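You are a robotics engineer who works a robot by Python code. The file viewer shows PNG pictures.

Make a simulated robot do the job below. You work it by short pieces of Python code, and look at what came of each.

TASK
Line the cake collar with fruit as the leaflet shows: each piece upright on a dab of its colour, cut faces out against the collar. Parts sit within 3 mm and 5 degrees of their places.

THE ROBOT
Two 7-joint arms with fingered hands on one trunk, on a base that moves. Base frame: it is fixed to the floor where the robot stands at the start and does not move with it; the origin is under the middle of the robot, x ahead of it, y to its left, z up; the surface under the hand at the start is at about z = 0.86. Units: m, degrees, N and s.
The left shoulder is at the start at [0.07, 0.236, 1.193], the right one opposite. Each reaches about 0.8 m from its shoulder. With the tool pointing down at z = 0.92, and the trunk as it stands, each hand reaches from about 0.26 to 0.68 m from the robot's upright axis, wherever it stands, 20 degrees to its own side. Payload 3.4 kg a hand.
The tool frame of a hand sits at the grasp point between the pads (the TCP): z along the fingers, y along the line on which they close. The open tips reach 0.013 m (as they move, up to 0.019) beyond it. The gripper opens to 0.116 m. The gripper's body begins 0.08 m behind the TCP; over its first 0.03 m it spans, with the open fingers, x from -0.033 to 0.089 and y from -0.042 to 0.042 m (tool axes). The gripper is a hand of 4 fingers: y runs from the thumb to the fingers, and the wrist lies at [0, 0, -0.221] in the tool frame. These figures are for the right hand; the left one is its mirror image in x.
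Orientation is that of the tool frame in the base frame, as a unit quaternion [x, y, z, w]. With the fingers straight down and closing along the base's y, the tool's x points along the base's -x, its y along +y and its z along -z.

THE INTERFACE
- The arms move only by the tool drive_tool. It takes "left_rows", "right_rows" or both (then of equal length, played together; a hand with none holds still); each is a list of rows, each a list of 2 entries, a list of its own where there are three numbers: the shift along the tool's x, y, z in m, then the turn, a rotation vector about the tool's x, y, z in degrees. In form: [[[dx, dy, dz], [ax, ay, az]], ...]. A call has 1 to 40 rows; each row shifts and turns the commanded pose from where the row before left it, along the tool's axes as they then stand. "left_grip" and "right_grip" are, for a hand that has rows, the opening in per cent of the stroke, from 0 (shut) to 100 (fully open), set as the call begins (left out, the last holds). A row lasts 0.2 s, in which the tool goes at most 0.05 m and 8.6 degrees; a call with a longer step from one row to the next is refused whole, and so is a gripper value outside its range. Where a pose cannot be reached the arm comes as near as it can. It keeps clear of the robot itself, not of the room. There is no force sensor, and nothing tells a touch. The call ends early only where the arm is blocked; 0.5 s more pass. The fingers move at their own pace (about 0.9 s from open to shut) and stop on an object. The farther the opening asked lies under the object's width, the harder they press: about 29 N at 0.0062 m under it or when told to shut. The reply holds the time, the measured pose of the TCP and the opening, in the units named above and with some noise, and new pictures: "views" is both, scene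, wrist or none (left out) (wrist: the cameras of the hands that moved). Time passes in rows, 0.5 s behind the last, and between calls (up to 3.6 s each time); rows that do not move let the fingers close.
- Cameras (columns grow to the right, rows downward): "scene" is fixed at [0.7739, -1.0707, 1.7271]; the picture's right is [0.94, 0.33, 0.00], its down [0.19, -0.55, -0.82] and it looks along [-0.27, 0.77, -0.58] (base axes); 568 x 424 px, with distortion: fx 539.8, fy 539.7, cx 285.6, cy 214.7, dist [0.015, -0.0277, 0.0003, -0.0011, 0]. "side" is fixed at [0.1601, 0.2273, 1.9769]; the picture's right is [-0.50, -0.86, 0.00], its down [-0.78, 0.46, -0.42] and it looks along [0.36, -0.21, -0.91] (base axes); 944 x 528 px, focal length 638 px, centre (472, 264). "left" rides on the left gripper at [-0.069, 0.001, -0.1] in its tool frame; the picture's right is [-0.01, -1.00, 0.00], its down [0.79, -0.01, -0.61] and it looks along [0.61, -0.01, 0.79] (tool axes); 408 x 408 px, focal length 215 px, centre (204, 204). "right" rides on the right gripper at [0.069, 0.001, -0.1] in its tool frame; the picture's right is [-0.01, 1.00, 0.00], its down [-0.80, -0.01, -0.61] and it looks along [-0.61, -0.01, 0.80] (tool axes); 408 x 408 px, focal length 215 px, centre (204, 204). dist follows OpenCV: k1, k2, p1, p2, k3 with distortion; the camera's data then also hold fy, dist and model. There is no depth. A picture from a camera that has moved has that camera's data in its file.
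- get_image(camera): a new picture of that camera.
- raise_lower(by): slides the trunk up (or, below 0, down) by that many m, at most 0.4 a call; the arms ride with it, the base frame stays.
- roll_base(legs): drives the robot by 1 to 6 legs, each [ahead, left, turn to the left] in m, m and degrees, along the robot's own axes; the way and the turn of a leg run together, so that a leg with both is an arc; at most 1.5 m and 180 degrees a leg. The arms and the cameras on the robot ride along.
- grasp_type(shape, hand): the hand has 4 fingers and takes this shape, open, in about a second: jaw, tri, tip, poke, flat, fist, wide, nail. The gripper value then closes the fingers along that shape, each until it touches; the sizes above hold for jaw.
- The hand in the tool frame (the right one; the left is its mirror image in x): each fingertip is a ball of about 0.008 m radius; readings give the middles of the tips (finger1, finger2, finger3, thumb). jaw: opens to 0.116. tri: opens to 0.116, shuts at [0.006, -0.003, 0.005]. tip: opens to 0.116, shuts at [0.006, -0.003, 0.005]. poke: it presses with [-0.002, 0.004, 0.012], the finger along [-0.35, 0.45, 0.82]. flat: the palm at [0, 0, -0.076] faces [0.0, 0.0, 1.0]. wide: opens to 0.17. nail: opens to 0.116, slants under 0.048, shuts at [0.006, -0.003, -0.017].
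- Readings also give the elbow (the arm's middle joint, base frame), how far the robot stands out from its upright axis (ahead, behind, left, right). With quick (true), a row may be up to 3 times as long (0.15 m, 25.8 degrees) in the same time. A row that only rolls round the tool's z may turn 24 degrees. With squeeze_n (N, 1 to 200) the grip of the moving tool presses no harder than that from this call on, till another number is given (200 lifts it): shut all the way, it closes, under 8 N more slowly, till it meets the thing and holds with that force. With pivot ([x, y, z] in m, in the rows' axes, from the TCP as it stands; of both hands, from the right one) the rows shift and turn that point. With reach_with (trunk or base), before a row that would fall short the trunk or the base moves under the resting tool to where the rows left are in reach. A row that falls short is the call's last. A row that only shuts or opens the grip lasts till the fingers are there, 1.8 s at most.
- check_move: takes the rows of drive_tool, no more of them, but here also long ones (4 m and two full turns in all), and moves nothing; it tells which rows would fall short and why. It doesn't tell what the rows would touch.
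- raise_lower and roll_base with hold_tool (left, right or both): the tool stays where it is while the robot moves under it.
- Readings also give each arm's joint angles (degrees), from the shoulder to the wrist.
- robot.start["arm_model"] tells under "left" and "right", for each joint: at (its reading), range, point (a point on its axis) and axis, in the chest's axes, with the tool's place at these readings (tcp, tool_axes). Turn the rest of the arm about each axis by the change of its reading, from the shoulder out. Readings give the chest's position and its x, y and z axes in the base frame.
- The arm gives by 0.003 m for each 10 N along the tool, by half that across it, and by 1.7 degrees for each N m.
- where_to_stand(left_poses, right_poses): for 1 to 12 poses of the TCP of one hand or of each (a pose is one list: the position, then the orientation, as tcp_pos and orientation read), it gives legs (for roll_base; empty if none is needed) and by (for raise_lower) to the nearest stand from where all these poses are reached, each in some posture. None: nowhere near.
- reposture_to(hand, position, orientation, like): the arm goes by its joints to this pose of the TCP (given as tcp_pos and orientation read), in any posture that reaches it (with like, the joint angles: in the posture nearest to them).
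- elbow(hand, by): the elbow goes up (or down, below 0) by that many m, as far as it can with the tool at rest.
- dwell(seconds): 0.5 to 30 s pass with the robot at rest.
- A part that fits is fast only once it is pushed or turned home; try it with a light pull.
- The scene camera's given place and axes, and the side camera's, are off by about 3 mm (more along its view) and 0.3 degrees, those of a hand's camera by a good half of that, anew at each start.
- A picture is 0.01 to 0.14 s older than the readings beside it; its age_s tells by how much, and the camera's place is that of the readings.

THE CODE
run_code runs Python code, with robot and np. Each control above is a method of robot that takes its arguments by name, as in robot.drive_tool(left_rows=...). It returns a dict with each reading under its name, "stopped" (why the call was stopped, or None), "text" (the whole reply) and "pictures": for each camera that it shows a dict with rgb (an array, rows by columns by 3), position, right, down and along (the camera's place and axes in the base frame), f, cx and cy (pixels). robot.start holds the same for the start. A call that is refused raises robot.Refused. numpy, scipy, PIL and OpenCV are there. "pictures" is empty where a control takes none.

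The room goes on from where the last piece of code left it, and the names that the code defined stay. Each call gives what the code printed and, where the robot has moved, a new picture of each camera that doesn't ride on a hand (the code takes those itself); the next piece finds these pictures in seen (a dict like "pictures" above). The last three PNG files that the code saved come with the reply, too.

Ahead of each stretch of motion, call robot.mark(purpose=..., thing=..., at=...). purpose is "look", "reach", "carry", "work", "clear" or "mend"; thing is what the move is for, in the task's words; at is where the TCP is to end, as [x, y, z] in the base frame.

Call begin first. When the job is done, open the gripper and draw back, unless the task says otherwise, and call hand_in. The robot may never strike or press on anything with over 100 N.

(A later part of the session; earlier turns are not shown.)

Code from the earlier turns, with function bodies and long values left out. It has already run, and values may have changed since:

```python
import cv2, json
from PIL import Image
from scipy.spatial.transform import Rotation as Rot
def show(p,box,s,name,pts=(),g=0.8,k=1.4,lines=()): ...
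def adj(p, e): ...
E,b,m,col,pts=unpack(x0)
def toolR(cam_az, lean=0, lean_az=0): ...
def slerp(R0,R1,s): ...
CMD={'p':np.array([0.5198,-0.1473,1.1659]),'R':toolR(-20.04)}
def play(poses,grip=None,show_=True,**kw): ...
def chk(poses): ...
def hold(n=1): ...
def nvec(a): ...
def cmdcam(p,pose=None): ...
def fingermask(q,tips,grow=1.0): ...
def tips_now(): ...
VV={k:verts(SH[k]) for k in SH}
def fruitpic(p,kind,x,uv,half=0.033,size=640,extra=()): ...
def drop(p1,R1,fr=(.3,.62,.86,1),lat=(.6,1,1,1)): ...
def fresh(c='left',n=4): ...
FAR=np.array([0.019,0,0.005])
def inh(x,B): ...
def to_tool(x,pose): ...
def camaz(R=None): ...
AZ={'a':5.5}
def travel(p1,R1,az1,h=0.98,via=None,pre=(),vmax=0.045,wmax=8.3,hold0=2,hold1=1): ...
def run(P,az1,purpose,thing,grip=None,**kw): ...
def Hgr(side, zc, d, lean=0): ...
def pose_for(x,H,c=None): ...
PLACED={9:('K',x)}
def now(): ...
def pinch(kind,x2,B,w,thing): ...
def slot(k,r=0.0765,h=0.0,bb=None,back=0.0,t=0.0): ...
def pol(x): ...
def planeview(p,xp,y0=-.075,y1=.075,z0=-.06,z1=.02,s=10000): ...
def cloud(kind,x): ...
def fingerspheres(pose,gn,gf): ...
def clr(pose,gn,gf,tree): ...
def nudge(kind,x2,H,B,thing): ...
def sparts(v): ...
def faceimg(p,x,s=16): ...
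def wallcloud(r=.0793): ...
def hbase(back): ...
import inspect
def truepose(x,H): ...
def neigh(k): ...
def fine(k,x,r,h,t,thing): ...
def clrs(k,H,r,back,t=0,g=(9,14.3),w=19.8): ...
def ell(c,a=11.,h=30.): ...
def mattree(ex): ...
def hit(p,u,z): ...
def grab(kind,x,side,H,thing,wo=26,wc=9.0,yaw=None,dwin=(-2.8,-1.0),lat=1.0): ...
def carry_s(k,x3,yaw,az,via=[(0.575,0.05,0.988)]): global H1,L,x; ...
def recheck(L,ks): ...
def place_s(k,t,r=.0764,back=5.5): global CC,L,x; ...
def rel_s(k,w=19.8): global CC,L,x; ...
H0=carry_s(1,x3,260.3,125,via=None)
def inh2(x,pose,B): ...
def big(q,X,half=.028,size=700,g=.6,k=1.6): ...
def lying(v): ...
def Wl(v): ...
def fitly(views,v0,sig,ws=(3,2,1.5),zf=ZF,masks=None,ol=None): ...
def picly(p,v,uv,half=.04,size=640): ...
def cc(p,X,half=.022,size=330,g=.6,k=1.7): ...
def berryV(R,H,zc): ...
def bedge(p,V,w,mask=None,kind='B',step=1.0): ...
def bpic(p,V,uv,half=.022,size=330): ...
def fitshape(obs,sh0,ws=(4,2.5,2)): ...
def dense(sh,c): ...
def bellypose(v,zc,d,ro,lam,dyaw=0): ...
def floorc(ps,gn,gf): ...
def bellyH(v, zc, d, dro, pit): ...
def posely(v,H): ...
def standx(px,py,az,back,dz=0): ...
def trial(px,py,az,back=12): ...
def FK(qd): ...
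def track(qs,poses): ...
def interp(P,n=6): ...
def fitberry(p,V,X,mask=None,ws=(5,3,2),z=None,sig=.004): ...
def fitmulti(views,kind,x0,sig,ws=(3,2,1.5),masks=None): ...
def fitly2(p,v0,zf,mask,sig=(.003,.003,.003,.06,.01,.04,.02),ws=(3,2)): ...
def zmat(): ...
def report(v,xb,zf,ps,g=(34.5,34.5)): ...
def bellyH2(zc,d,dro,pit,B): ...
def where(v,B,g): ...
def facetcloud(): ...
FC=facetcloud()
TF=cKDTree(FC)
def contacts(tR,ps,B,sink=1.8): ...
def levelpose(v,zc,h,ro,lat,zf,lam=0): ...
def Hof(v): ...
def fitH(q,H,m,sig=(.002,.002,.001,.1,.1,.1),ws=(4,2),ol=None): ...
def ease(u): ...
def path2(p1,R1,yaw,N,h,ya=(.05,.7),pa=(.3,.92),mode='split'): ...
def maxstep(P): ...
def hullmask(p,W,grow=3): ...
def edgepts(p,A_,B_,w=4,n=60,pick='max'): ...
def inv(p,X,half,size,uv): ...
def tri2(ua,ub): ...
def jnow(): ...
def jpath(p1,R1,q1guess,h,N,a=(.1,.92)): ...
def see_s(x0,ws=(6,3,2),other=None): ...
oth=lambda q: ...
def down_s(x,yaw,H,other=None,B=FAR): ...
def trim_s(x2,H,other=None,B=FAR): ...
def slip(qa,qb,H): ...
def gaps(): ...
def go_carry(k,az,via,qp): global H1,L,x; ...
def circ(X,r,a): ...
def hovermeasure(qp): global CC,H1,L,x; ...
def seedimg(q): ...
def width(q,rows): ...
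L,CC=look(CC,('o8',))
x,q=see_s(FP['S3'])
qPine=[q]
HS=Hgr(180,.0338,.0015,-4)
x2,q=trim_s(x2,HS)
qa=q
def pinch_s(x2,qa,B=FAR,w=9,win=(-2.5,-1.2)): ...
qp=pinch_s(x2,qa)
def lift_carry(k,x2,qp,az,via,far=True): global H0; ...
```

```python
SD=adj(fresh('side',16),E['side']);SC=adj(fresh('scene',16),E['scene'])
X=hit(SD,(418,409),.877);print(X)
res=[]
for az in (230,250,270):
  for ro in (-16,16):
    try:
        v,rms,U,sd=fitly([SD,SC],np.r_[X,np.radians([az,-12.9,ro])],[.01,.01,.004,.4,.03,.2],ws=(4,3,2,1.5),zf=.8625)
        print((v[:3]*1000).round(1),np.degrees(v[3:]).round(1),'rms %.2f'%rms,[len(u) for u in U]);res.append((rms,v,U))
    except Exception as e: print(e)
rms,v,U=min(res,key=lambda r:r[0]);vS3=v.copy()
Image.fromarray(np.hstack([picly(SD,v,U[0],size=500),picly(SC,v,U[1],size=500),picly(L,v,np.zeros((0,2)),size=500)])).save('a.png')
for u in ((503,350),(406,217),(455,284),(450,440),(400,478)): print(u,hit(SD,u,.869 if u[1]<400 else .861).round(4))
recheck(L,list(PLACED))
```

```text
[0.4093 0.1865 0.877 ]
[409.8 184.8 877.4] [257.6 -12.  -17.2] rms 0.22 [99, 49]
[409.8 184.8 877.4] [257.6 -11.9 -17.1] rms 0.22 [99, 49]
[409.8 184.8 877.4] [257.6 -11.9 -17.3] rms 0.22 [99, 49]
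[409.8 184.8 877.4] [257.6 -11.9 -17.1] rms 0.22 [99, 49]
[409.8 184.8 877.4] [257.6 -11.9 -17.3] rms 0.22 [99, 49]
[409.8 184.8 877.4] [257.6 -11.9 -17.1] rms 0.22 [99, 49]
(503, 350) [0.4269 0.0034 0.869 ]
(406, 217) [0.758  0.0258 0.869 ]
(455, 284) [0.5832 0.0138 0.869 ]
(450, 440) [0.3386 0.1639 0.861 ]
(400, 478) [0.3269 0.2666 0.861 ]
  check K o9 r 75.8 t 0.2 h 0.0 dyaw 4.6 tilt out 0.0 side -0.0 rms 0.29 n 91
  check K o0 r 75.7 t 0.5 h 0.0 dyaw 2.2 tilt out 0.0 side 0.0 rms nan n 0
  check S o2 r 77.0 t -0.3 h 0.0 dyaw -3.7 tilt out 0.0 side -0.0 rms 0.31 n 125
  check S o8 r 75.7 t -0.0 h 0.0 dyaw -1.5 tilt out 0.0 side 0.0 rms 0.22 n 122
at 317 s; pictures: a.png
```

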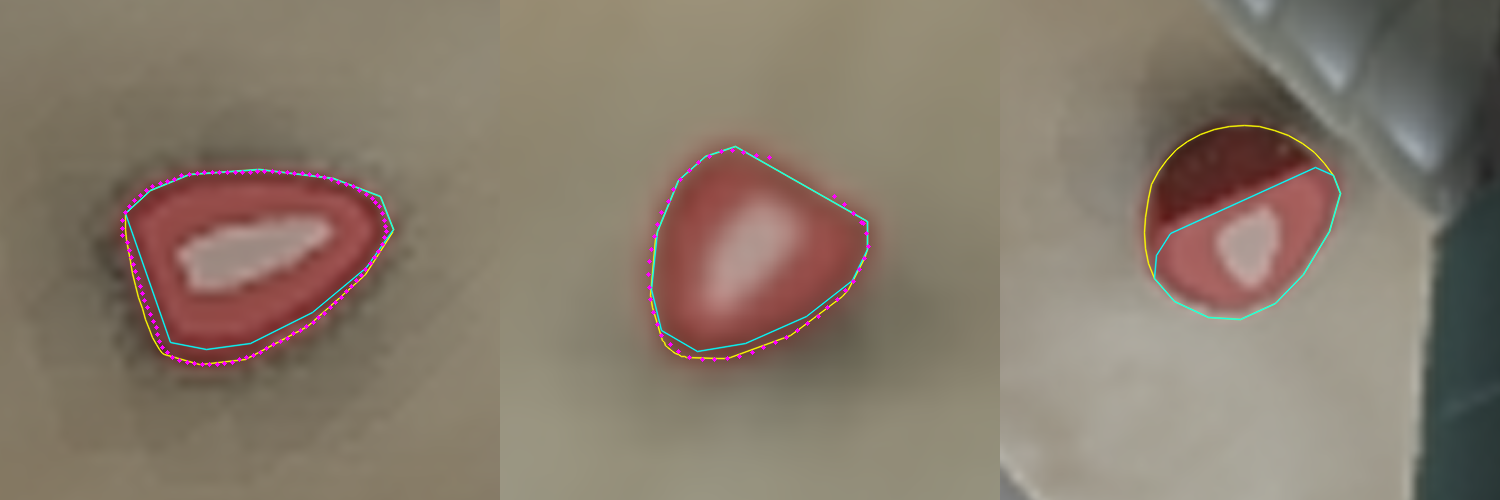

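```python
def sdev(tR,ps,B,sink=1.6):
    t5,R5=tR;c=R5.T@(ps[0]+ps[1]@B-t5);yv=R5.T@ps[1][:,1];out=[]
    for sg in (1,-1):
        for y in np.arange(.035,.005,-.0001):
            d,i=TF.query(c+sg*y*yv)
            if d<.008-sink*1e-3: break
        cb=c+sg*y*yv;out.append((FC[i],(cb-FC[i])/d,cb))
    ln=out[0][0]-out[1][0];ln/=np.linalg.norm(ln);s=''
    for o,l in zip(out,(ln,-ln)):
        e=o[1]-l;s+='[d %.1f z %.1f | under %.0f tipward %.0f] '%(-o[2][0]*1000,o[2][2]*1000,np.degrees(-e[0]),np.degrees(e[2]))
    return s+'gap %.1f'%(np.linalg.norm(out[0][2]-out[1][2])*1000-16)
def lowpose(v,zc,hlow,ro,zf,skew=0,lam=0,lat=0):
    t,R=lying(v);c=t+R@[0,0,zc];az=np.degrees(v[3])+skew;ax=nvec(np.radians(az));c=c+lat*np.array([ax[1],-ax[0],0]);c[2]=zf+hlow+.022*abs(np.sin(np.radians(ro)))
    Rh=Rot.from_rotvec(ax*np.radians(ro)).as_matrix()@toolR(az,lam,az);return c-Rh@FAR,Rh
v=vS3.copy();v[4]=np.radians(-12.9);zt=.8602;v[2]=zt+.0148
for zc,skew in ((.010,0),(.010,6),(.0105,10)):
  for ro in (-8,-11):
    for h in (.0085,.010,.0115):
        print(zc,skew,ro,h,sdev(lying(v),lowpose(v,zc,h,ro,zt,skew),FAR))
for skew in (0,6,10):
    pg,Rg=lowpose(v,.0102,.0098,-10,zt,skew);azg=np.degrees(v[3])+skew-360
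    P=travel(pg+[0,0,.02],Rg,azg,h=.975);print(skew,len(P),chk(P+[(pg,Rg)])[:200])
```

```text
0.01 0 -8 0.0085 [d 0.9 z 11.7 | under 20 tipward -4] [d 8.2 z 10.4 | under 4 tipward -6] gap 28.2
0.01 0 -8 0.01 [d -0.6 z 11.4 | under 4 tipward -7] [d 6.7 z 10.0 | under 5 tipward -5] gap 28.6
0.01 0 -8 0.0115 [d -2.0 z 11.1 | under -11 tipward -10] [d 5.3 z 9.7 | under 9 tipward -8] gap 28.5
0.01 0 -11 0.0085 [d 0.9 z 11.8 | under 16 tipward -4] [d 6.0 z 9.9 | under 8 tipward -6] gap 28.4
0.01 0 -11 0.01 [d -0.5 z 11.4 | under 1 tipward -8] [d 4.6 z 9.5 | under 8 tipward -5] gap 28.8
0.01 0 -11 0.0115 [d -1.9 z 11.1 | under -15 tipward -12] [d 3.1 z 9.2 | under 12 tipward -4] gap 28.8
0.01 6 -8 0.0085 [d 1.5 z 9.6 | under 24 tipward -4] [d 7.7 z 12.7 | under 3 tipward 3] gap 28.0
0.01 6 -8 0.01 [d -0.0 z 9.2 | under 8 tipward -4] [d 6.3 z 12.3 | under 7 tipward -1] gap 28.6
0.01 6 -8 0.0115 [d -1.4 z 8.9 | under -7 tipward -2] [d 4.9 z 12.0 | under 11 tipward -4] gap 28.7
0.01 6 -11 0.0085 [d 1.5 z 9.6 | under 20 tipward -4] [d 5.5 z 12.1 | under 6 tipward -2] gap 28.3
0.01 6 -11 0.01 [d 0.0 z 9.2 | under 5 tipward -4] [d 4.1 z 11.8 | under 10 tipward -5] gap 28.8
0.01 6 -11 0.0115 [d -1.4 z 8.9 | under -11 tipward -7] [d 2.7 z 11.5 | under 14 tipward -8] gap 29.0
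0.0105 10 -8 0.0085 [d 1.8 z 8.7 | under 26 tipward -2] [d 7.1 z 14.6 | under 6 tipward 6] gap 27.7
0.0105 10 -8 0.01 [d 0.3 z 8.2 | under 10 tipward -2] [d 5.7 z 14.3 | under 6 tipward 7] gap 28.3
0.0105 10 -8 0.0115 [d -1.1 z 7.9 | under -6 tipward -1] [d 4.3 z 13.9 | under 10 tipward 3] gap 28.6
0.0105 10 -11 0.0085 [d 1.8 z 8.6 | under 22 tipward -3] [d 5.0 z 14.1 | under 9 tipward 6] gap 28.1
0.0105 10 -11 0.01 [d 0.3 z 8.2 | under 6 tipward -3] [d 3.6 z 13.8 | under 13 tipward 7] gap 28.7
0.0105 10 -11 0.0115 [d -1.1 z 7.9 | under -9 tipward -3] [d 2.2 z 13.4 | under 13 tipward 7] gap 29.1
0 25 left hand would fall short: row 11, 12, 13, 14, 15 (row 11: joint 2, 7 at its end (1 is at the shoulder); short by 0.006 m and 3.0 degrees; another posture of the arm reaches the last pose; with reach
6 25 left hand would fall short: row 11, 12, 13, 14, 15, 16 (row 11: joint 2, 7 at its end (1 is at the shoulder); short by 0.007 m and 4.0 degrees; another posture of the arm reaches the last pose; with r
10 24 left hand would fall short: row 11, 12, 13, 14, 15 (row 11: joint 2, 7 at its end (1 is at the shoulder); short by 0.012 m and 7.0 degrees; another posture of the arm reaches the last pose; with reach
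at 317 s; pictures: scene, side
```

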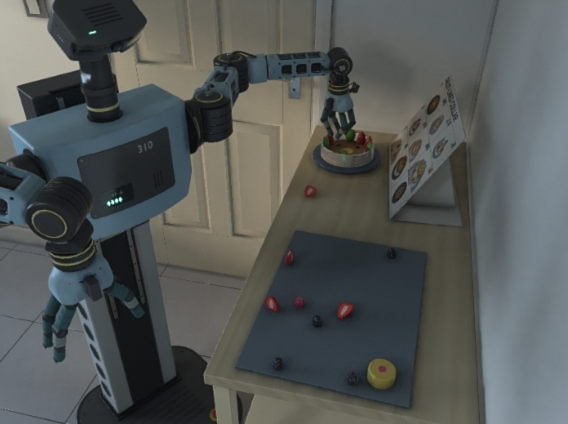

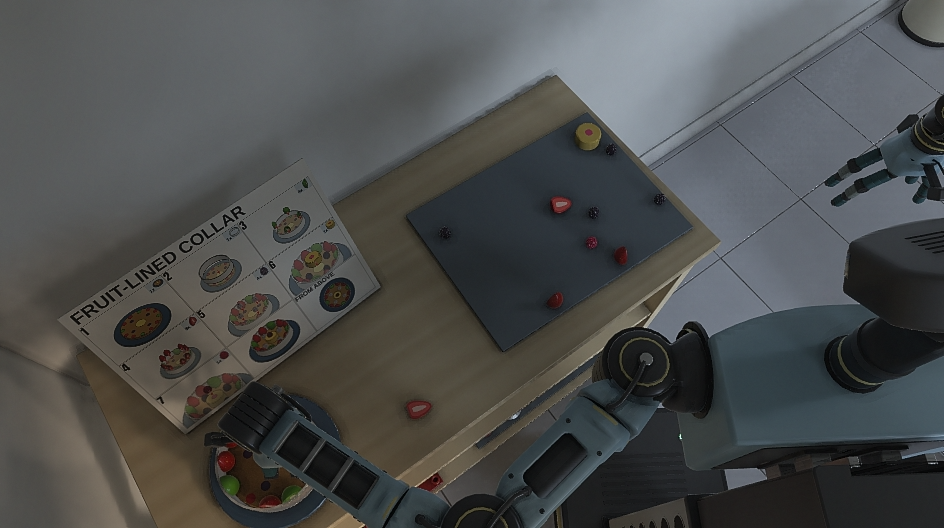

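```python
pg,Rg=lowpose(v,.0102,.0098,-9.5,zt,6);azg=np.degrees(v[3])+6-360
print(track([90,130,-90,120,-90,88,-165],[(pg,Rg)])[0])
for via,hold0 in ((None,2),([(.47,.27,.975)],2),([(.47,.27,.975)],6),([(.50,.22,.975)],5),([(.50,.20,.96)],3)):
    P=travel(pg+[0,0,.02],Rg,azg,h=.975,via=via,hold0=hold0,hold1=0);o=track(jnow(),P)
    print(via,hold0,len(P),chk(P+[(pg,Rg)])[:160],[a[0].round(0).tolist() for a in o[8::6]],o[-1][0].round(0))
```

```text
(array([  65.2615,  136.3848,  -99.9406,  125.5088,  -90.2828,   67.4612, -170.    ]), np.float64(4.830067716311435))
None 2 24 left hand would fall short: row 11, 12, 13, 14, 15 (row 11: joint 2, 7 at its end (1 is at the shoulder); short by 0.014 m and 8.0 degrees; another posture of t [[120.0, 145.0, -88.0, 102.0, -108.0, 113.0, -93.0], [93.0, 145.0, -90.0, 115.0, -86.0, 98.0, -124.0], [67.0, 142.0, -94.0, 125.0, -82.0, 73.0, -161.0]] [  69.  139.  -98.  127.  -90.   73. -170.]
[(0.47, 0.27, 0.975)] 2 24 left hand would fall short: row 17 (row 17: joint 2 at its end (1 is at the shoulder); short by 0.013 m and 6.0 degrees; another posture of the arm reaches the  [[92.0, 142.0, -89.0, 101.0, -89.0, 90.0, -86.0], [98.0, 145.0, -90.0, 116.0, -88.0, 99.0, -122.0], [70.0, 143.0, -95.0, 125.0, -83.0, 75.0, -161.0]] [  69.  139.  -98.  127.  -90.   73. -170.]
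code22:25: RuntimeWarning: divide by zero encountered in divide
  u=np.clip((t-a0)/(a1-a0),0,1);kk=min(.5,1.5/N/(a1-a0));uu=np.linspace(0,1,201);vv=np.minimum(1,np.minimum(uu,1-uu)/kk);cu=np.cumsum(vv);cu=(cu-cu[0])/(cu[-1]-cu[0]);u=np.interp(u,uu,cu)
code22:25: RuntimeWarning: invalid value encountered in divide
  u=np.clip((t-a0)/(a1-a0),0,1);kk=min(.5,1.5/N/(a1-a0));uu=np.linspace(0,1,201);vv=np.minimum(1,np.minimum(uu,1-uu)/kk);cu=np.cumsum(vv);cu=(cu-cu[0])/(cu[-1]-cu[0]);u=np.interp(u,uu,cu)
Traceback (most recent call last):
  File "code233", line 4, in <module>
    P=travel(pg+[0,0,.02],Rg,azg,h=.975,via=via,hold0=hold0,hold1=0);o=track(jnow(),P)
  File "code98", line 10, in travel
    P=arc(p1,R1,h=h,yaw=az1-AZ['a'],via=via,n=N,a0=hold0/N,a1=1-hold1/N)
  File "code22", line 25, in arc
    u=np.clip((t-a0)/(a1-a0),0,1);kk=min(.5,1.5/N/(a1-a0));uu=np.linspace(0,1,201);vv=np.minimum(1,np.minimum(uu,1-uu)/kk);cu=np.cumsum(vv);cu=(cu-cu[0])/(cu[-1]-cu[0]);u=np.interp(u,uu,cu)
                                            ~~~~~^^~~~~~~
ZeroDivisionError: float division by zero
at 317 s; pictures: scene, side
```

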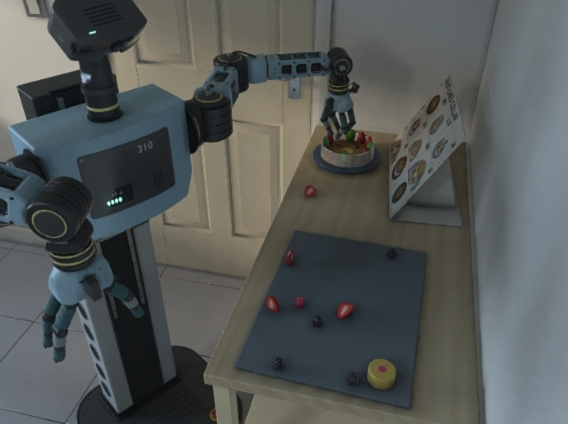

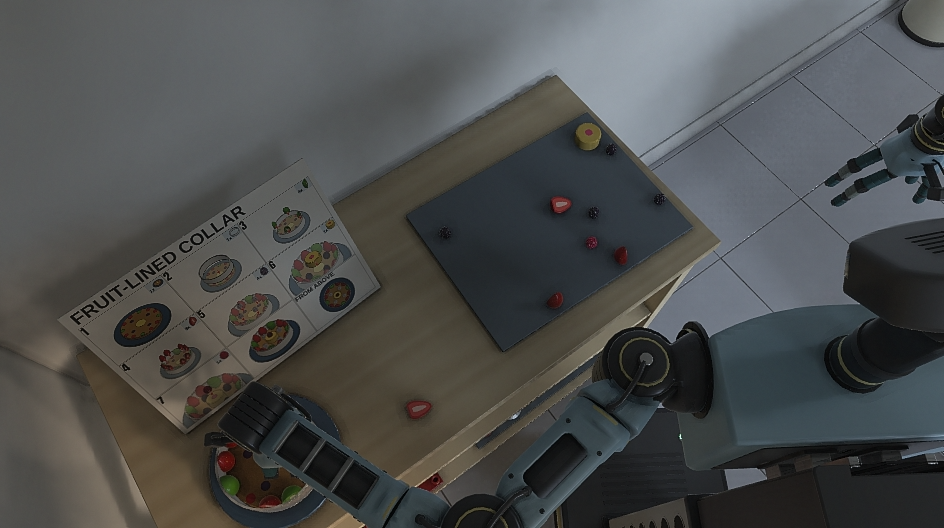

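```python
src=inspect.getsource(travel).replace('range(5,80)','range(max(5,hold0+hold1+3),80)');exec(src)
pg,Rg=lowpose(v,.0102,.0098,-9.5,zt,8);azg=np.degrees(v[3])+8-360
t5,R5=lying(v);HL=(Rg.T@(t5-pg),Rg.T@R5)
for via,hold0,h in (([(.50,.25,.975)],2,.975),([(.52,.24,.97)],2,.975),([(.50,.20,.95)],3,.975)):
    P=travel(pg+[0,0,.02],Rg,azg,h=h,via=via,hold0=hold0,hold1=1)
    print(via,hold0,len(P),chk(P+[(pg,Rg)])[:160])
Papp=travel(pg+[0,0,.02],Rg,azg,h=.975,via=[(.52,.24,.97)],hold0=2,hold1=1)
def edge_y(x): return .0034+(x-.4269)*(.0258-.0034)/(.758-.4269)
def standpose(px,az,back,H,dz,inset=.014):
    xs=standx(px,edge_y(px)-inset,az,back,dz+.0006);return pose_for(xs,H)
def lowest(ps):
    pts_=[([.019,s*.022,.005],.009) for s in (1,-1)]+[([.019,s*.05,-.036],.013) for s in (1,-1)]+[([.033,s*.04,z],0) for s in (1,-1) for z in (-.08,-.11)]+[([0,0,-.221],.042)]
    return [round(((ps[0]+ps[1]@np.array(c))[2]-r)*1000-868.3,1) for c,r in pts_]
for az in (100,110,120):
    ps=standpose(.55,az,15,HL,0);print(az,ps[1][:,2].round(2),ps[1][:,1].round(2),lowest(ps),track([97,93,-145,100,-136,-52,-64],[ps])[0])
```

```text
[(0.5, 0.25, 0.975)] 2 24 every row is in reach
[(0.52, 0.24, 0.97)] 2 24 every row is in reach
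[(0.5, 0.2, 0.95)] 3 25 every row is in reach
100 [ 0.3  -0.95 -0.01] [ 0.95  0.3  -0.07] [np.float64(2.6), np.float64(5.5), np.float64(-2.7), np.float64(3.9), np.float64(-2.4), np.float64(-1.9), np.float64(2.9), np.float64(3.4), np.float64(-6.7)] (array([  82.0983,   99.8868, -145.    ,   85.8892, -148.0501,  -78.1857,  -60.4805]), np.float64(0.01929895553930962))
110 [ 0.46 -0.89 -0.01] [ 0.89  0.46 -0.07] [np.float64(2.6), np.float64(5.5), np.float64(-2.7), np.float64(3.9), np.float64(-2.4), np.float64(-1.9), np.float64(2.9), np.float64(3.4), np.float64(-6.7)] (array([  82.075 ,  106.1041, -145.    ,   94.1804, -142.8237,  -70.3635,  -65.7349]), np.float64(0.01283282561354644))
120 [ 0.61 -0.8  -0.01] [ 0.79  0.61 -0.07] [np.float64(2.6), np.float64(5.5), np.float64(-2.7), np.float64(3.9), np.float64(-2.4), np.float64(-1.9), np.float64(2.9), np.float64(3.4), np.float64(-6.7)] (array([  79.4811,  109.5156, -145.    ,  101.9056, -133.0376,  -65.219 ,  -74.9519]), np.float64(0.02261527770308732))
at 317 s; pictures: scene, side
```

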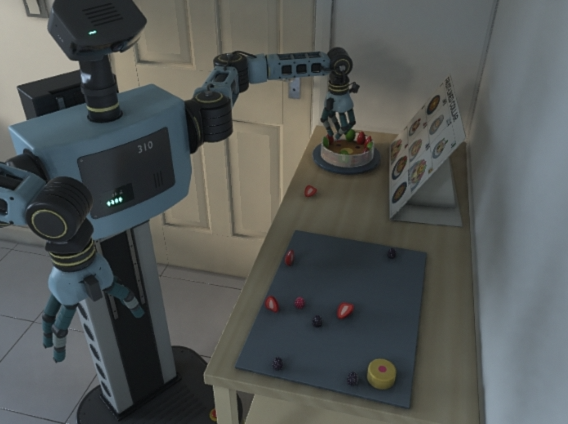

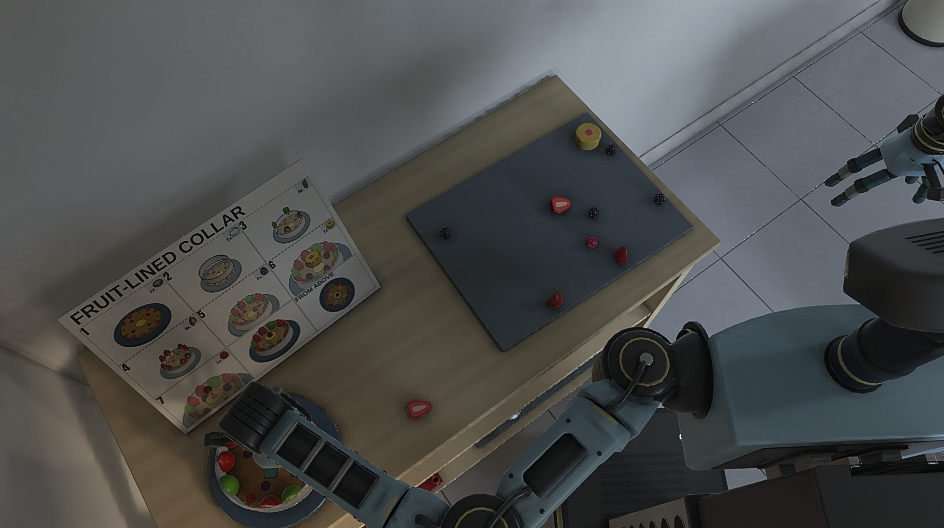

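```python
run(Papp,azg,'mend','strawberry',grip=39)
def ztab(): return zmat()-.0081
q=cmdcam(fresh('left',8));m=fingermask(q,tips_now(),1);zf=ztab();print(zf)
v0=vS3.copy();v0[2]=zf+.015
va,u=fitly2(q,v0,zf,m,ws=(7,4,2),sig=(.004,.004,.003,.1,.01,.1,.015))
Image.fromarray(np.hstack([picly(q,va,u,size=612),show(q,(0,0,408,408),1.5,None)])).save('a.png')
```

```text
t 322.6 stop None p [0.4122 0.1715 0.8989] camaz -94.40 z [-0.1631  0.0147 -0.9865] w 0.038 q [83.6, 141.5, -103.2, 125.6, -94.9, 82.4, -172.2] base [0.065, -0.2343, -28.1] chest [0.0688, -0.2358, 1.194]
   err mm [ 1.6 -0.8  0.3] deg [ 0.12 -0.09 -0.  ]
0.8598624753366211
lying [410.4 187.9 874.8] [258.7 -12.7 -14.6] scale 1.005 med 0.11 246
at 323 s; pictures: scene, side, a.png
```

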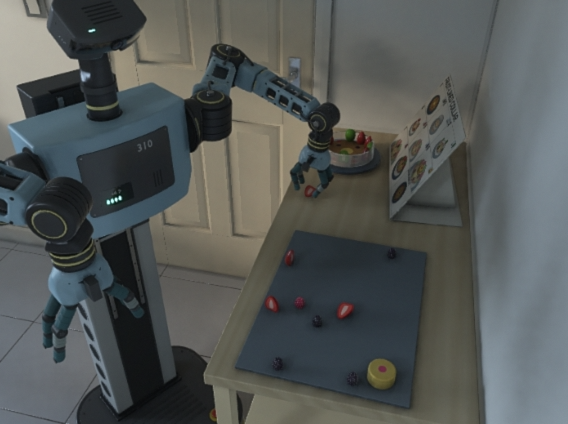

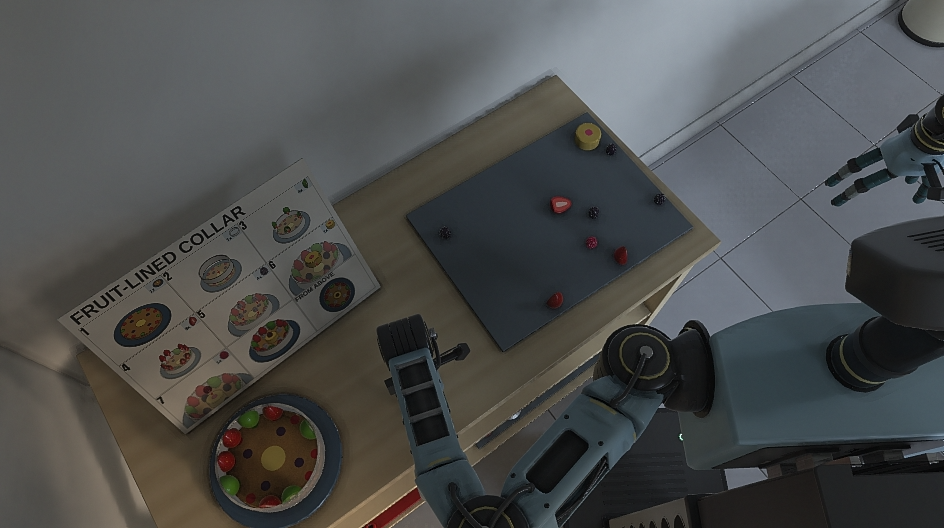

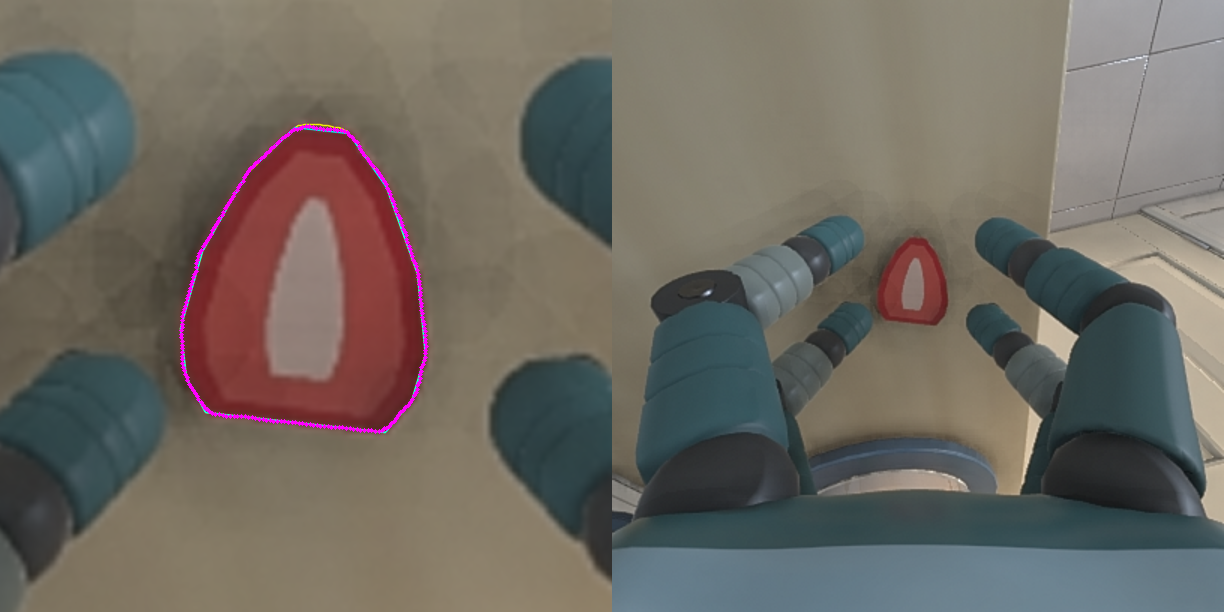

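```python
p1,R1=lowpose(va,.0102,.0112,-9,zf,8)
run(drop(p1,R1),camaz(R1),'mend','strawberry')
def see_l(va,zfun,sig=(.003,.003,.003,.1,.01,.1,.015)):
    global zf
    q=cmdcam(fresh('left',8));m=fingermask(q,tips_now(),1);zf=zfun();v0=va.copy();v0[2]=zf+.015
    vb,u=fitly2(q,v0,zf,m,ws=(4,2),sig=sig);print('zf %.1f'%(zf*1000),sdev(lying(vb),now(),FAR))
    print('ball heights',[round(((CMD['p']+CMD['R']@np.array(t[:3]))[2]-zf)*1000,1) for t in tips_now()],'tips',(np.array(tips_now())[:,:3]*1000).round(1).tolist())
    Image.fromarray(np.hstack([picly(q,vb,u,size=612),show(q,(0,0,408,408),1.5,None)])).save('a.png');return vb,q
vb,q=see_l(va,ztab)
```

```text
t 323.8 stop None p [0.4131 0.1743 0.8799] camaz -93.11 z [-0.152   0.0126 -0.9883] w 0.038 q [79.1, 139.4, -104.9, 123.8, -94.3, 76.0, -171.0] base [0.065, -0.2343, -28.1] chest [0.0697, -0.2348, 1.1913]
   err mm [ 1.7 -1.1  0.5] deg [ 0.24 -0.25  0.23]
lying [409.  187.3 874.7] [258.2 -12.6 -14.6] scale 1.009 med 0.14 261
zf 859.7 [d 0.1 z 7.5 | under 4 tipward -2] [d 3.1 z 12.3 | under 12 tipward -4] gap 28.9
ball heights [np.float64(11.6), np.float64(12.0), np.float64(19.6), np.float64(19.4)] tips [[-18.1, 26.8, 4.0], [19.1, 27.9, 3.4], [19.1, -27.4, 4.4], [-18.7, -26.9, 4.6]]
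at 324 s; pictures: scene, side, a.png
```

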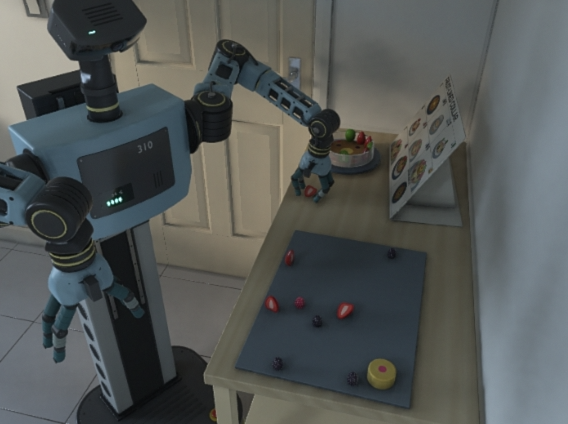

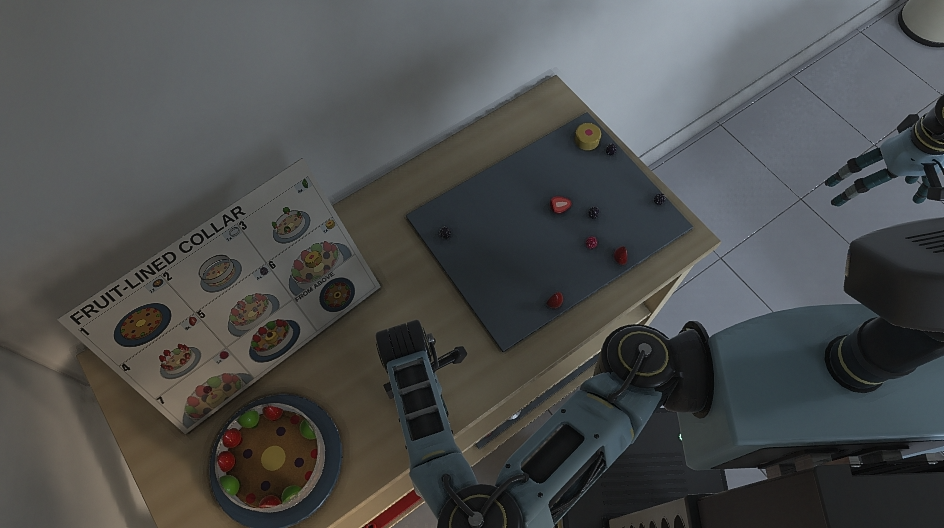

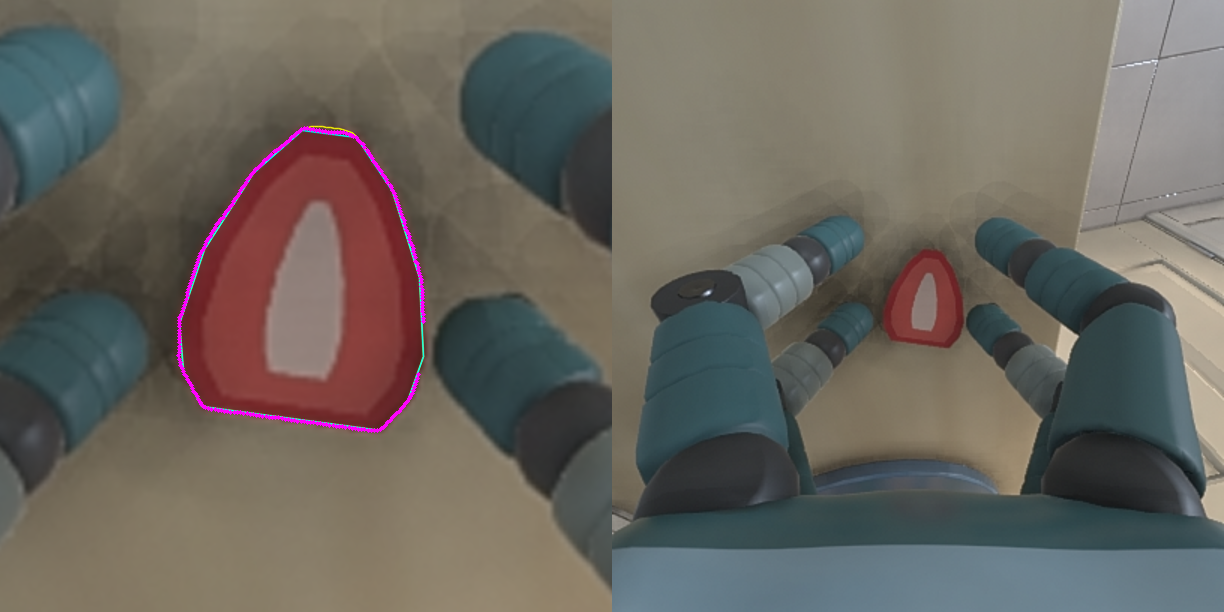

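```python
def fcrop(q): return show(q,(120,135,290,240),7,None,g=.6,k=1.6)
for name,box in (('near L',(135,140,172,172)),('far L',(145,198,178,226)),('far R',(232,198,265,226)),('near R',(238,140,275,172))): pass
Image.fromarray(fcrop(q)).save('a.png')
qS3=q
def fshift(qa,qb):
    out=[]
    for (x0,y0,x1,y1) in ((132,150,160,170),(142,206,166,226),(242,206,266,226),(248,150,276,170)):
        s=6;f=lambda q,e:cv2.resize((q['f32'][y0-e:y1+e,x0-e:x1+e,2]/(q['f32'][y0-e:y1+e,x0-e:x1+e,0]+10)).astype(np.float32),None,fx=s,fy=s,interpolation=cv2.INTER_CUBIC)
        r=cv2.matchTemplate(f(qb,5),f(qa,0),cv2.TM_CCOEFF_NORMED);j=np.unravel_index(r.argmax(),r.shape);out.append((round(j[1]/s-5,2),round(j[0]/s-5,2),round(float(r.max()),2)))
    print(out)
```

```text
at 324 s; pictures: a.png
```

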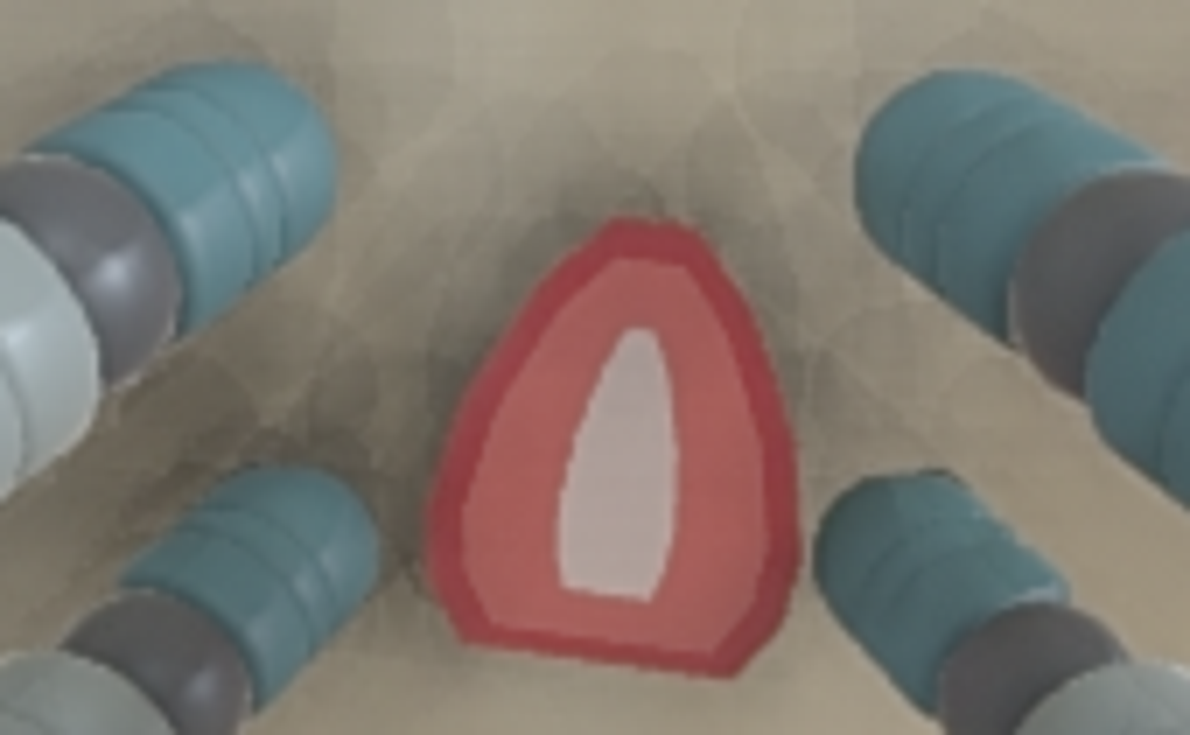

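```python
t5,R5=lying(vb);cm=t5+R5@[-.002,0,.010];dy=(cm-(CMD['p']+CMD['R']@FAR))@CMD['R'][:,1];print('lateral',dy*1000)
yv=CMD['R'][:,1].copy();yv[2]=0;pn=CMD['p']+yv*dy*1.2
run([(pn,CMD['R']),(pn,CMD['R'])],AZ['a'],'mend','strawberry',grip=21)
vc,q=see_l(vb,ztab,sig=(.003,.003,.003,.1,.05,.2,.003));print(gaps())
```

```text
lateral -1.6515936313639772
t 324.9 stop None p [0.4111 0.1755 0.8796] camaz -93.20 z [-0.1548  0.0156 -0.9878] w 0.0258 q [78.9, 139.9, -105.0, 124.1, -94.4, 75.7, -171.3] base [0.065, -0.2343, -28.1] chest [0.0697, -0.2349, 1.1913]
   err mm [ 1.7 -0.1  0.2] deg [ 0.4  -0.08  0.13]
lying [409.6 186.8 875.5] [259.8  -9.  -15.3] scale 1.011 med 0.11 218
zf 860.0 [d 0.4 z 7.5 | under 8 tipward -2] [d 4.5 z 11.6 | under 10 tipward -10] gap 28.6
ball heights [np.float64(12.5), np.float64(10.4), np.float64(17.8), np.float64(18.0)] tips [[-19.1, 19.6, 3.9], [19.3, 23.5, 5.4], [19.4, -22.1, 5.1], [-18.3, -17.6, 4.2]]
(np.float64(21.2), np.float64(29.6))
at 325 s; pictures: scene, side, a.png
```

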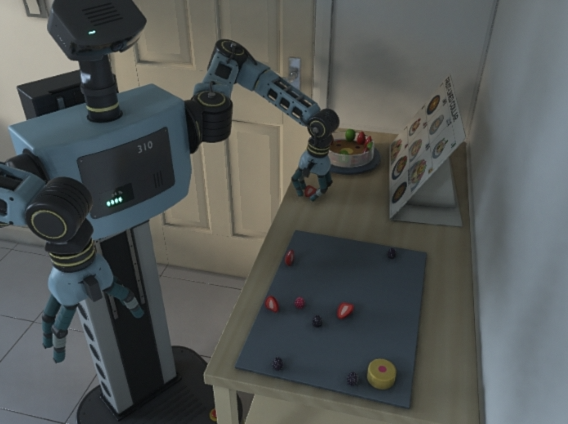

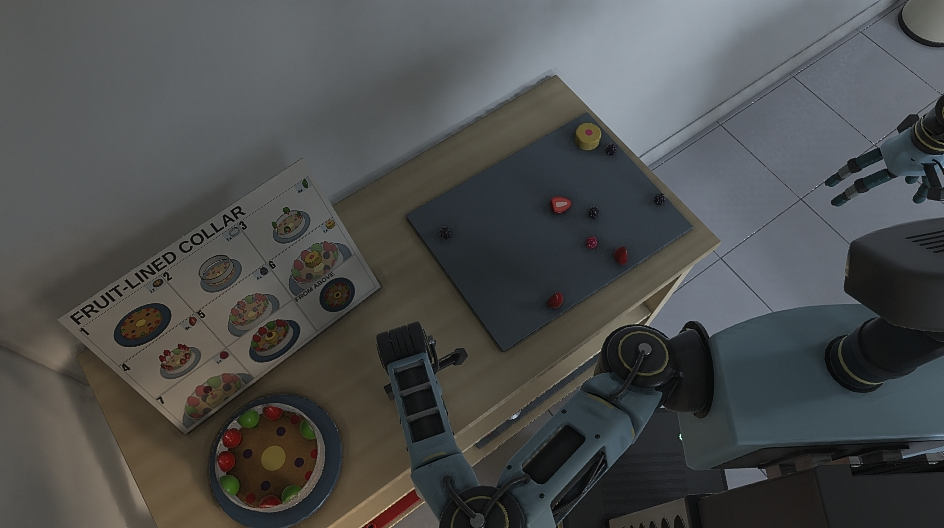

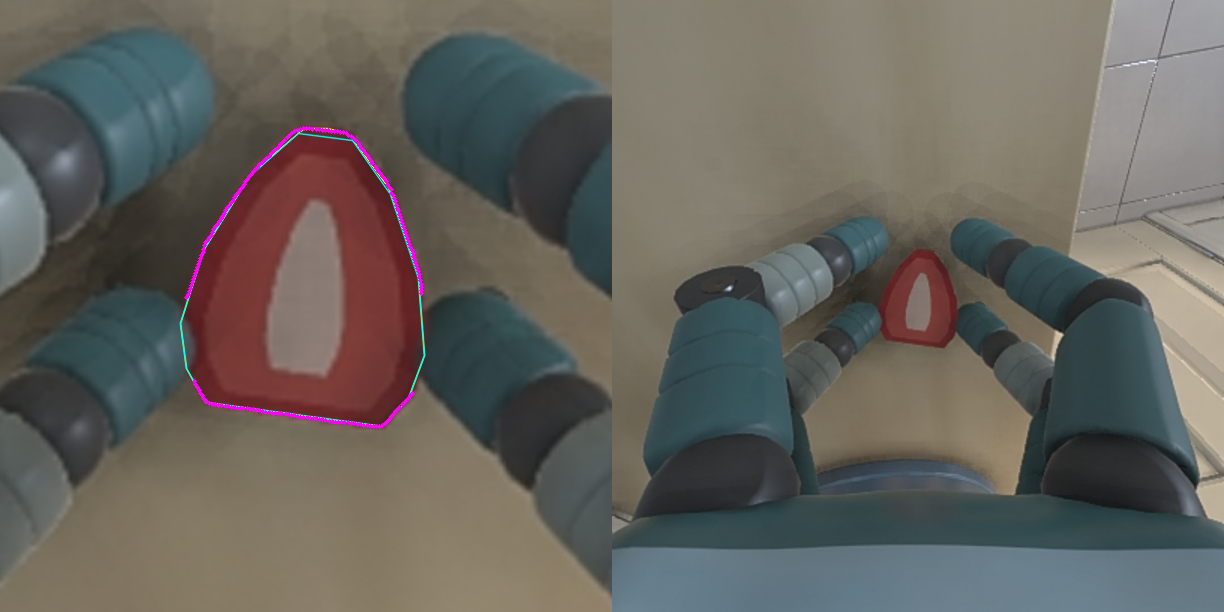

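```python
vc[4]=np.radians(-11.5);HL=Hof(vc);qpL=q
def standpath(H,px,az,back,dz,N,lift=.016,a=(.12,.85),qg=[82,104,-145,92,-143,-72,-65]):
    p1,R1=standpose(px,az,back,H,dz);p0,R0=now();c0,c1=p0+R0@FAR,p1+R1@FAR
    qa=jnow();qb=track(qg,[(p1,R1)])[0][0];Ea=R0@FK(qa)[1].T;Eb=R1@FK(qb)[1].T
    zt_=max(c0[2]+lift,c1[2]+.008);out=[]
    for i in range(1,N+1):
        t=i/N;s=np.clip((t-.08)/(.9-.08),0,1);s=.3*s+.7*ease(s);u=np.clip((t-a[0])/(a[1]-a[0]),0,1);u=.6*u+.4*ease(u)
        z=c0[2]+(zt_-c0[2])*ease(min(1,t/.2))+(c1[2]-zt_)*ease(np.clip((t-.82)/.18,0,1))
        R=slerp(Ea,Eb,u)@FK(qa+(qb-qa)*u)[1];out.append((np.r_[c0[:2]+(c1-c0)[:2]*s,z]-R@FAR,R))
    return out
def fruitlow(ps,H): return round((((VV['S']@H[1].T+H[0])@ps[1].T+ps[0])[:,2].min()-.8683)*1000,1)
for N in range(14,41):
    P=standpath(HL,.55,108,15.5,.007,N)
    if maxstep(P)[1]<8.0: break
pe=standpose(.55,108,15.5,HL,0)
print(N,chk(P+[pe]))
for ps in P: print(ps[0].round(3),ps[1][:,2].round(2),fruitlow(ps,HL),[float(c) for c in lowest(ps)])
```

```text
27 left hand would fall short: row 10, 11, 12, 13 (row 10: joint 2, 4 at its end (1 is at the shoulder); short by 0.008 m and 4.0 degrees; another posture of the arm reaches the last pose; with reach_with the robot looks for a place from which the rows are in reach)
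[0.409 0.176 0.881] [-0.16  0.01 -0.99] -5.9 [-4.4, 2.5, 27.7, 43.4, 85.8, 115.4, 98.3, 127.9, 189.3]
[0.409 0.176 0.886] [-0.16  0.01 -0.99] -1.3 [0.2, 7.1, 32.3, 47.9, 90.3, 120.0, 102.8, 132.5, 193.9]
[0.411 0.173 0.892] [-0.16  0.01 -0.99] 4.3 [5.8, 12.7, 38.0, 53.6, 96.0, 125.6, 108.5, 138.1, 199.5]
[0.415 0.168 0.896] [-0.11  0.02 -0.99] 9.6 [12.2, 16.8, 46.0, 56.5, 104.0, 133.8, 112.4, 142.2, 205.9]
[0.421 0.161 0.899] [-0.03  0.02 -1.  ] 12.6 [17.0, 18.2, 53.2, 55.9, 110.8, 140.8, 113.0, 143.0, 210.0]
[0.427 0.154 0.9  ] [ 0.06  0.03 -1.  ] 12.9 [19.3, 16.6, 57.9, 51.7, 114.6, 144.5, 109.6, 139.6, 210.0]
[0.433 0.145 0.9  ] [ 0.15  0.03 -0.99] 13.1 [21.4, 14.5, 62.3, 46.5, 117.3, 146.9, 104.7, 134.3, 207.9]
[0.441 0.136 0.901] [ 0.25  0.03 -0.97] 13.3 [23.6, 12.3, 66.3, 40.8, 118.9, 147.9, 98.5, 127.5, 203.9]
[0.449 0.125 0.901] [ 0.36  0.02 -0.93] 13.3 [25.6, 10.3, 69.6, 34.9, 119.1, 147.1, 91.3, 119.4, 197.6]
[0.457 0.115 0.903] [ 0.46 -0.   -0.89] 13.3 [27.4, 8.5, 71.8, 29.1, 117.6, 144.3, 83.3, 110.0, 189.1]
[0.464 0.103 0.904] [ 0.55 -0.04 -0.84] 13.4 [28.7, 7.1, 72.8, 23.7, 114.2, 139.3, 74.9, 100.0, 178.5]
[0.472 0.092 0.906] [ 0.63 -0.09 -0.77] 13.7 [29.7, 6.2, 72.2, 19.0, 109.0, 132.1, 66.4, 89.5, 166.0]
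[0.48  0.081 0.907] [ 0.69 -0.16 -0.7 ] 13.6 [30.0, 5.8, 70.2, 15.2, 102.2, 123.2, 58.2, 79.2, 152.0]
[0.487 0.07  0.909] [ 0.74 -0.24 -0.63] 13.5 [29.9, 6.0, 66.7, 12.5, 94.0, 112.8, 50.6, 69.3, 137.0]
[0.495 0.06  0.911] [ 0.77 -0.33 -0.55] 13.6 [29.2, 6.7, 62.1, 10.8, 84.8, 101.3, 43.8, 60.2, 121.4]
[0.502 0.05  0.912] [ 0.77 -0.43 -0.47] 13.3 [28.1, 7.7, 56.4, 10.1, 75.1, 89.2, 38.0, 52.1, 105.7]
[0.509 0.04  0.913] [ 0.75 -0.53 -0.4 ] 13.2 [26.7, 9.2, 50.1, 10.3, 65.0, 76.9, 33.1, 45.0, 90.3]
[0.516 0.032 0.914] [ 0.72 -0.62 -0.33] 13.3 [25.1, 10.8, 43.4, 11.1, 55.1, 64.8, 29.2, 39.0, 75.4]
[0.523 0.024 0.914] [ 0.66 -0.7  -0.26] 13.5 [23.3, 12.6, 36.6, 12.5, 45.5, 53.3, 26.2, 33.9, 61.2]
[0.53  0.017 0.915] [ 0.6  -0.77 -0.2 ] 13.9 [21.4, 14.4, 30.0, 14.1, 36.5, 42.4, 23.8, 29.7, 47.9]
[0.536 0.011 0.915] [ 0.53 -0.83 -0.14] 14.3 [19.7, 16.2, 23.7, 15.8, 28.3, 32.5, 22.0, 26.3, 35.7]
[0.542 0.006 0.915] [ 0.47 -0.88 -0.09] 14.7 [18.0, 17.8, 17.9, 17.5, 21.0, 23.8, 20.7, 23.5, 24.7]
[0.547 0.002 0.914] [ 0.41 -0.91 -0.05] 14.4 [16.0, 18.5, 12.5, 18.3, 14.4, 16.0, 19.1, 20.6, 15.0]
[ 0.55  -0.002  0.912] [ 0.41 -0.91 -0.05] 12.4 [14.1, 16.6, 10.6, 16.3, 12.5, 14.0, 17.1, 18.7, 13.0]
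[ 0.55  -0.003  0.909] [ 0.41 -0.91 -0.05] 10.0 [11.6, 14.2, 8.1, 13.9, 10.1, 11.6, 14.7, 16.2, 10.6]
[ 0.55  -0.003  0.907] [ 0.41 -0.91 -0.05] 7.9 [9.5, 12.1, 6.1, 11.8, 8.0, 9.5, 12.6, 14.2, 8.5]
[ 0.55  -0.003  0.906] [ 0.41 -0.91 -0.05] 7.0 [8.7, 11.2, 5.2, 11.0, 7.1, 8.7, 11.7, 13.3, 7.7]
at 325 s; pictures: scene, side
```

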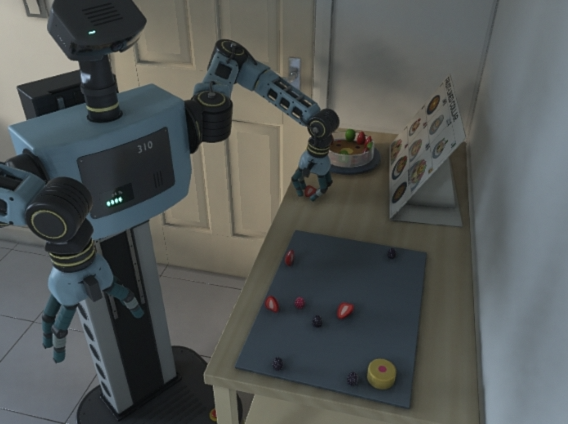

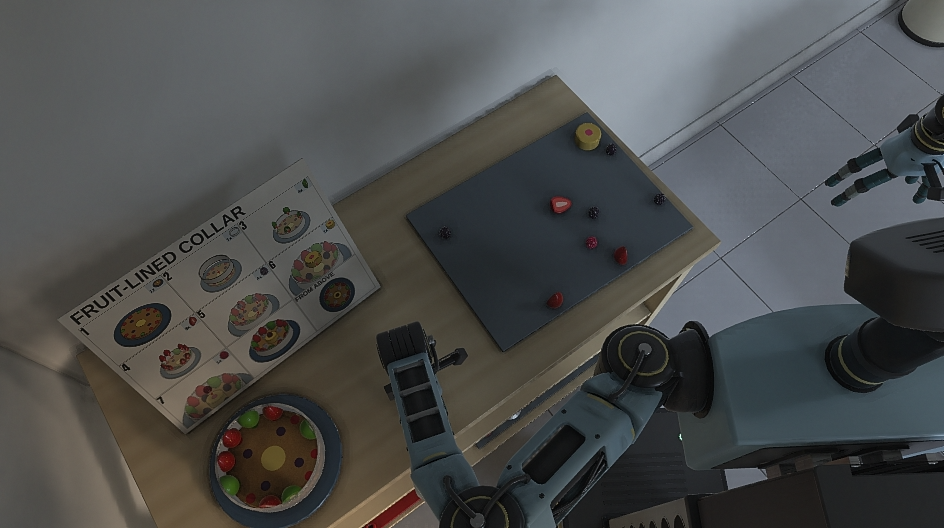

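```python
def standpath(H,px,az,back,dz,N,lift=.016,a=(.1,.9),qg=[82,104,-145,92,-143,-72,-65],bulge=(0,0),lead=1.0):
    p1,R1=standpose(px,az,back,H,dz);p0,R0=now();c0,c1=p0+R0@FAR,p1+R1@FAR
    qa=jnow();qb=track(qg,[(p1,R1)])[0][0];Ea=R0@FK(qa)[1].T;Eb=R1@FK(qb)[1].T
    zt_=max(c0[2]+lift,c1[2]+.008);out=[]
    for i in range(1,N+1):
        t=i/N;s=np.clip((t-.07)/(.9*lead-.07),0,1);s=.3*s+.7*ease(s);u=np.clip((t-a[0])/(a[1]-a[0]),0,1);u=.75*u+.25*ease(u)
        z=c0[2]+(zt_-c0[2])*ease(min(1,t/.2))+(c1[2]-zt_)*ease(np.clip((t-.82)/.18,0,1))
        R=slerp(Ea,Eb,u)@FK(qa+(qb-qa)*u)[1];out.append((np.r_[c0[:2]+(c1-c0)[:2]*s+np.array(bulge)*np.sin(np.pi*s),z]-R@FAR,R))
    return out
for bulge,lead in (((.03,.01),1),((.05,.02),1),((.03,.02),.8),((.05,.03),.85)):
    for N in range(14,41):
        P=standpath(HL,.55,108,15.5,.007,N,bulge=bulge,lead=lead)
        if maxstep(P)[1]<8.4: break
    print(bulge,lead,N,chk(P+[pe])[:120],'xmax %.3f'%max(p[0][0] for p in P))
```

```text
(0.03, 0.01) 1 23 left hand would fall short: row 12 (row 12: joint 2, 5 at its end (1 is at the shoulder); short by 0.005 m and 3.0 degre xmax 0.550
(0.05, 0.02) 1 23 every row is in reach xmax 0.550
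(0.03, 0.02) 0.8 23 every row is in reach xmax 0.550
(0.05, 0.03) 0.85 23 every row is in reach xmax 0.551
at 325 s; pictures: scene, side
```

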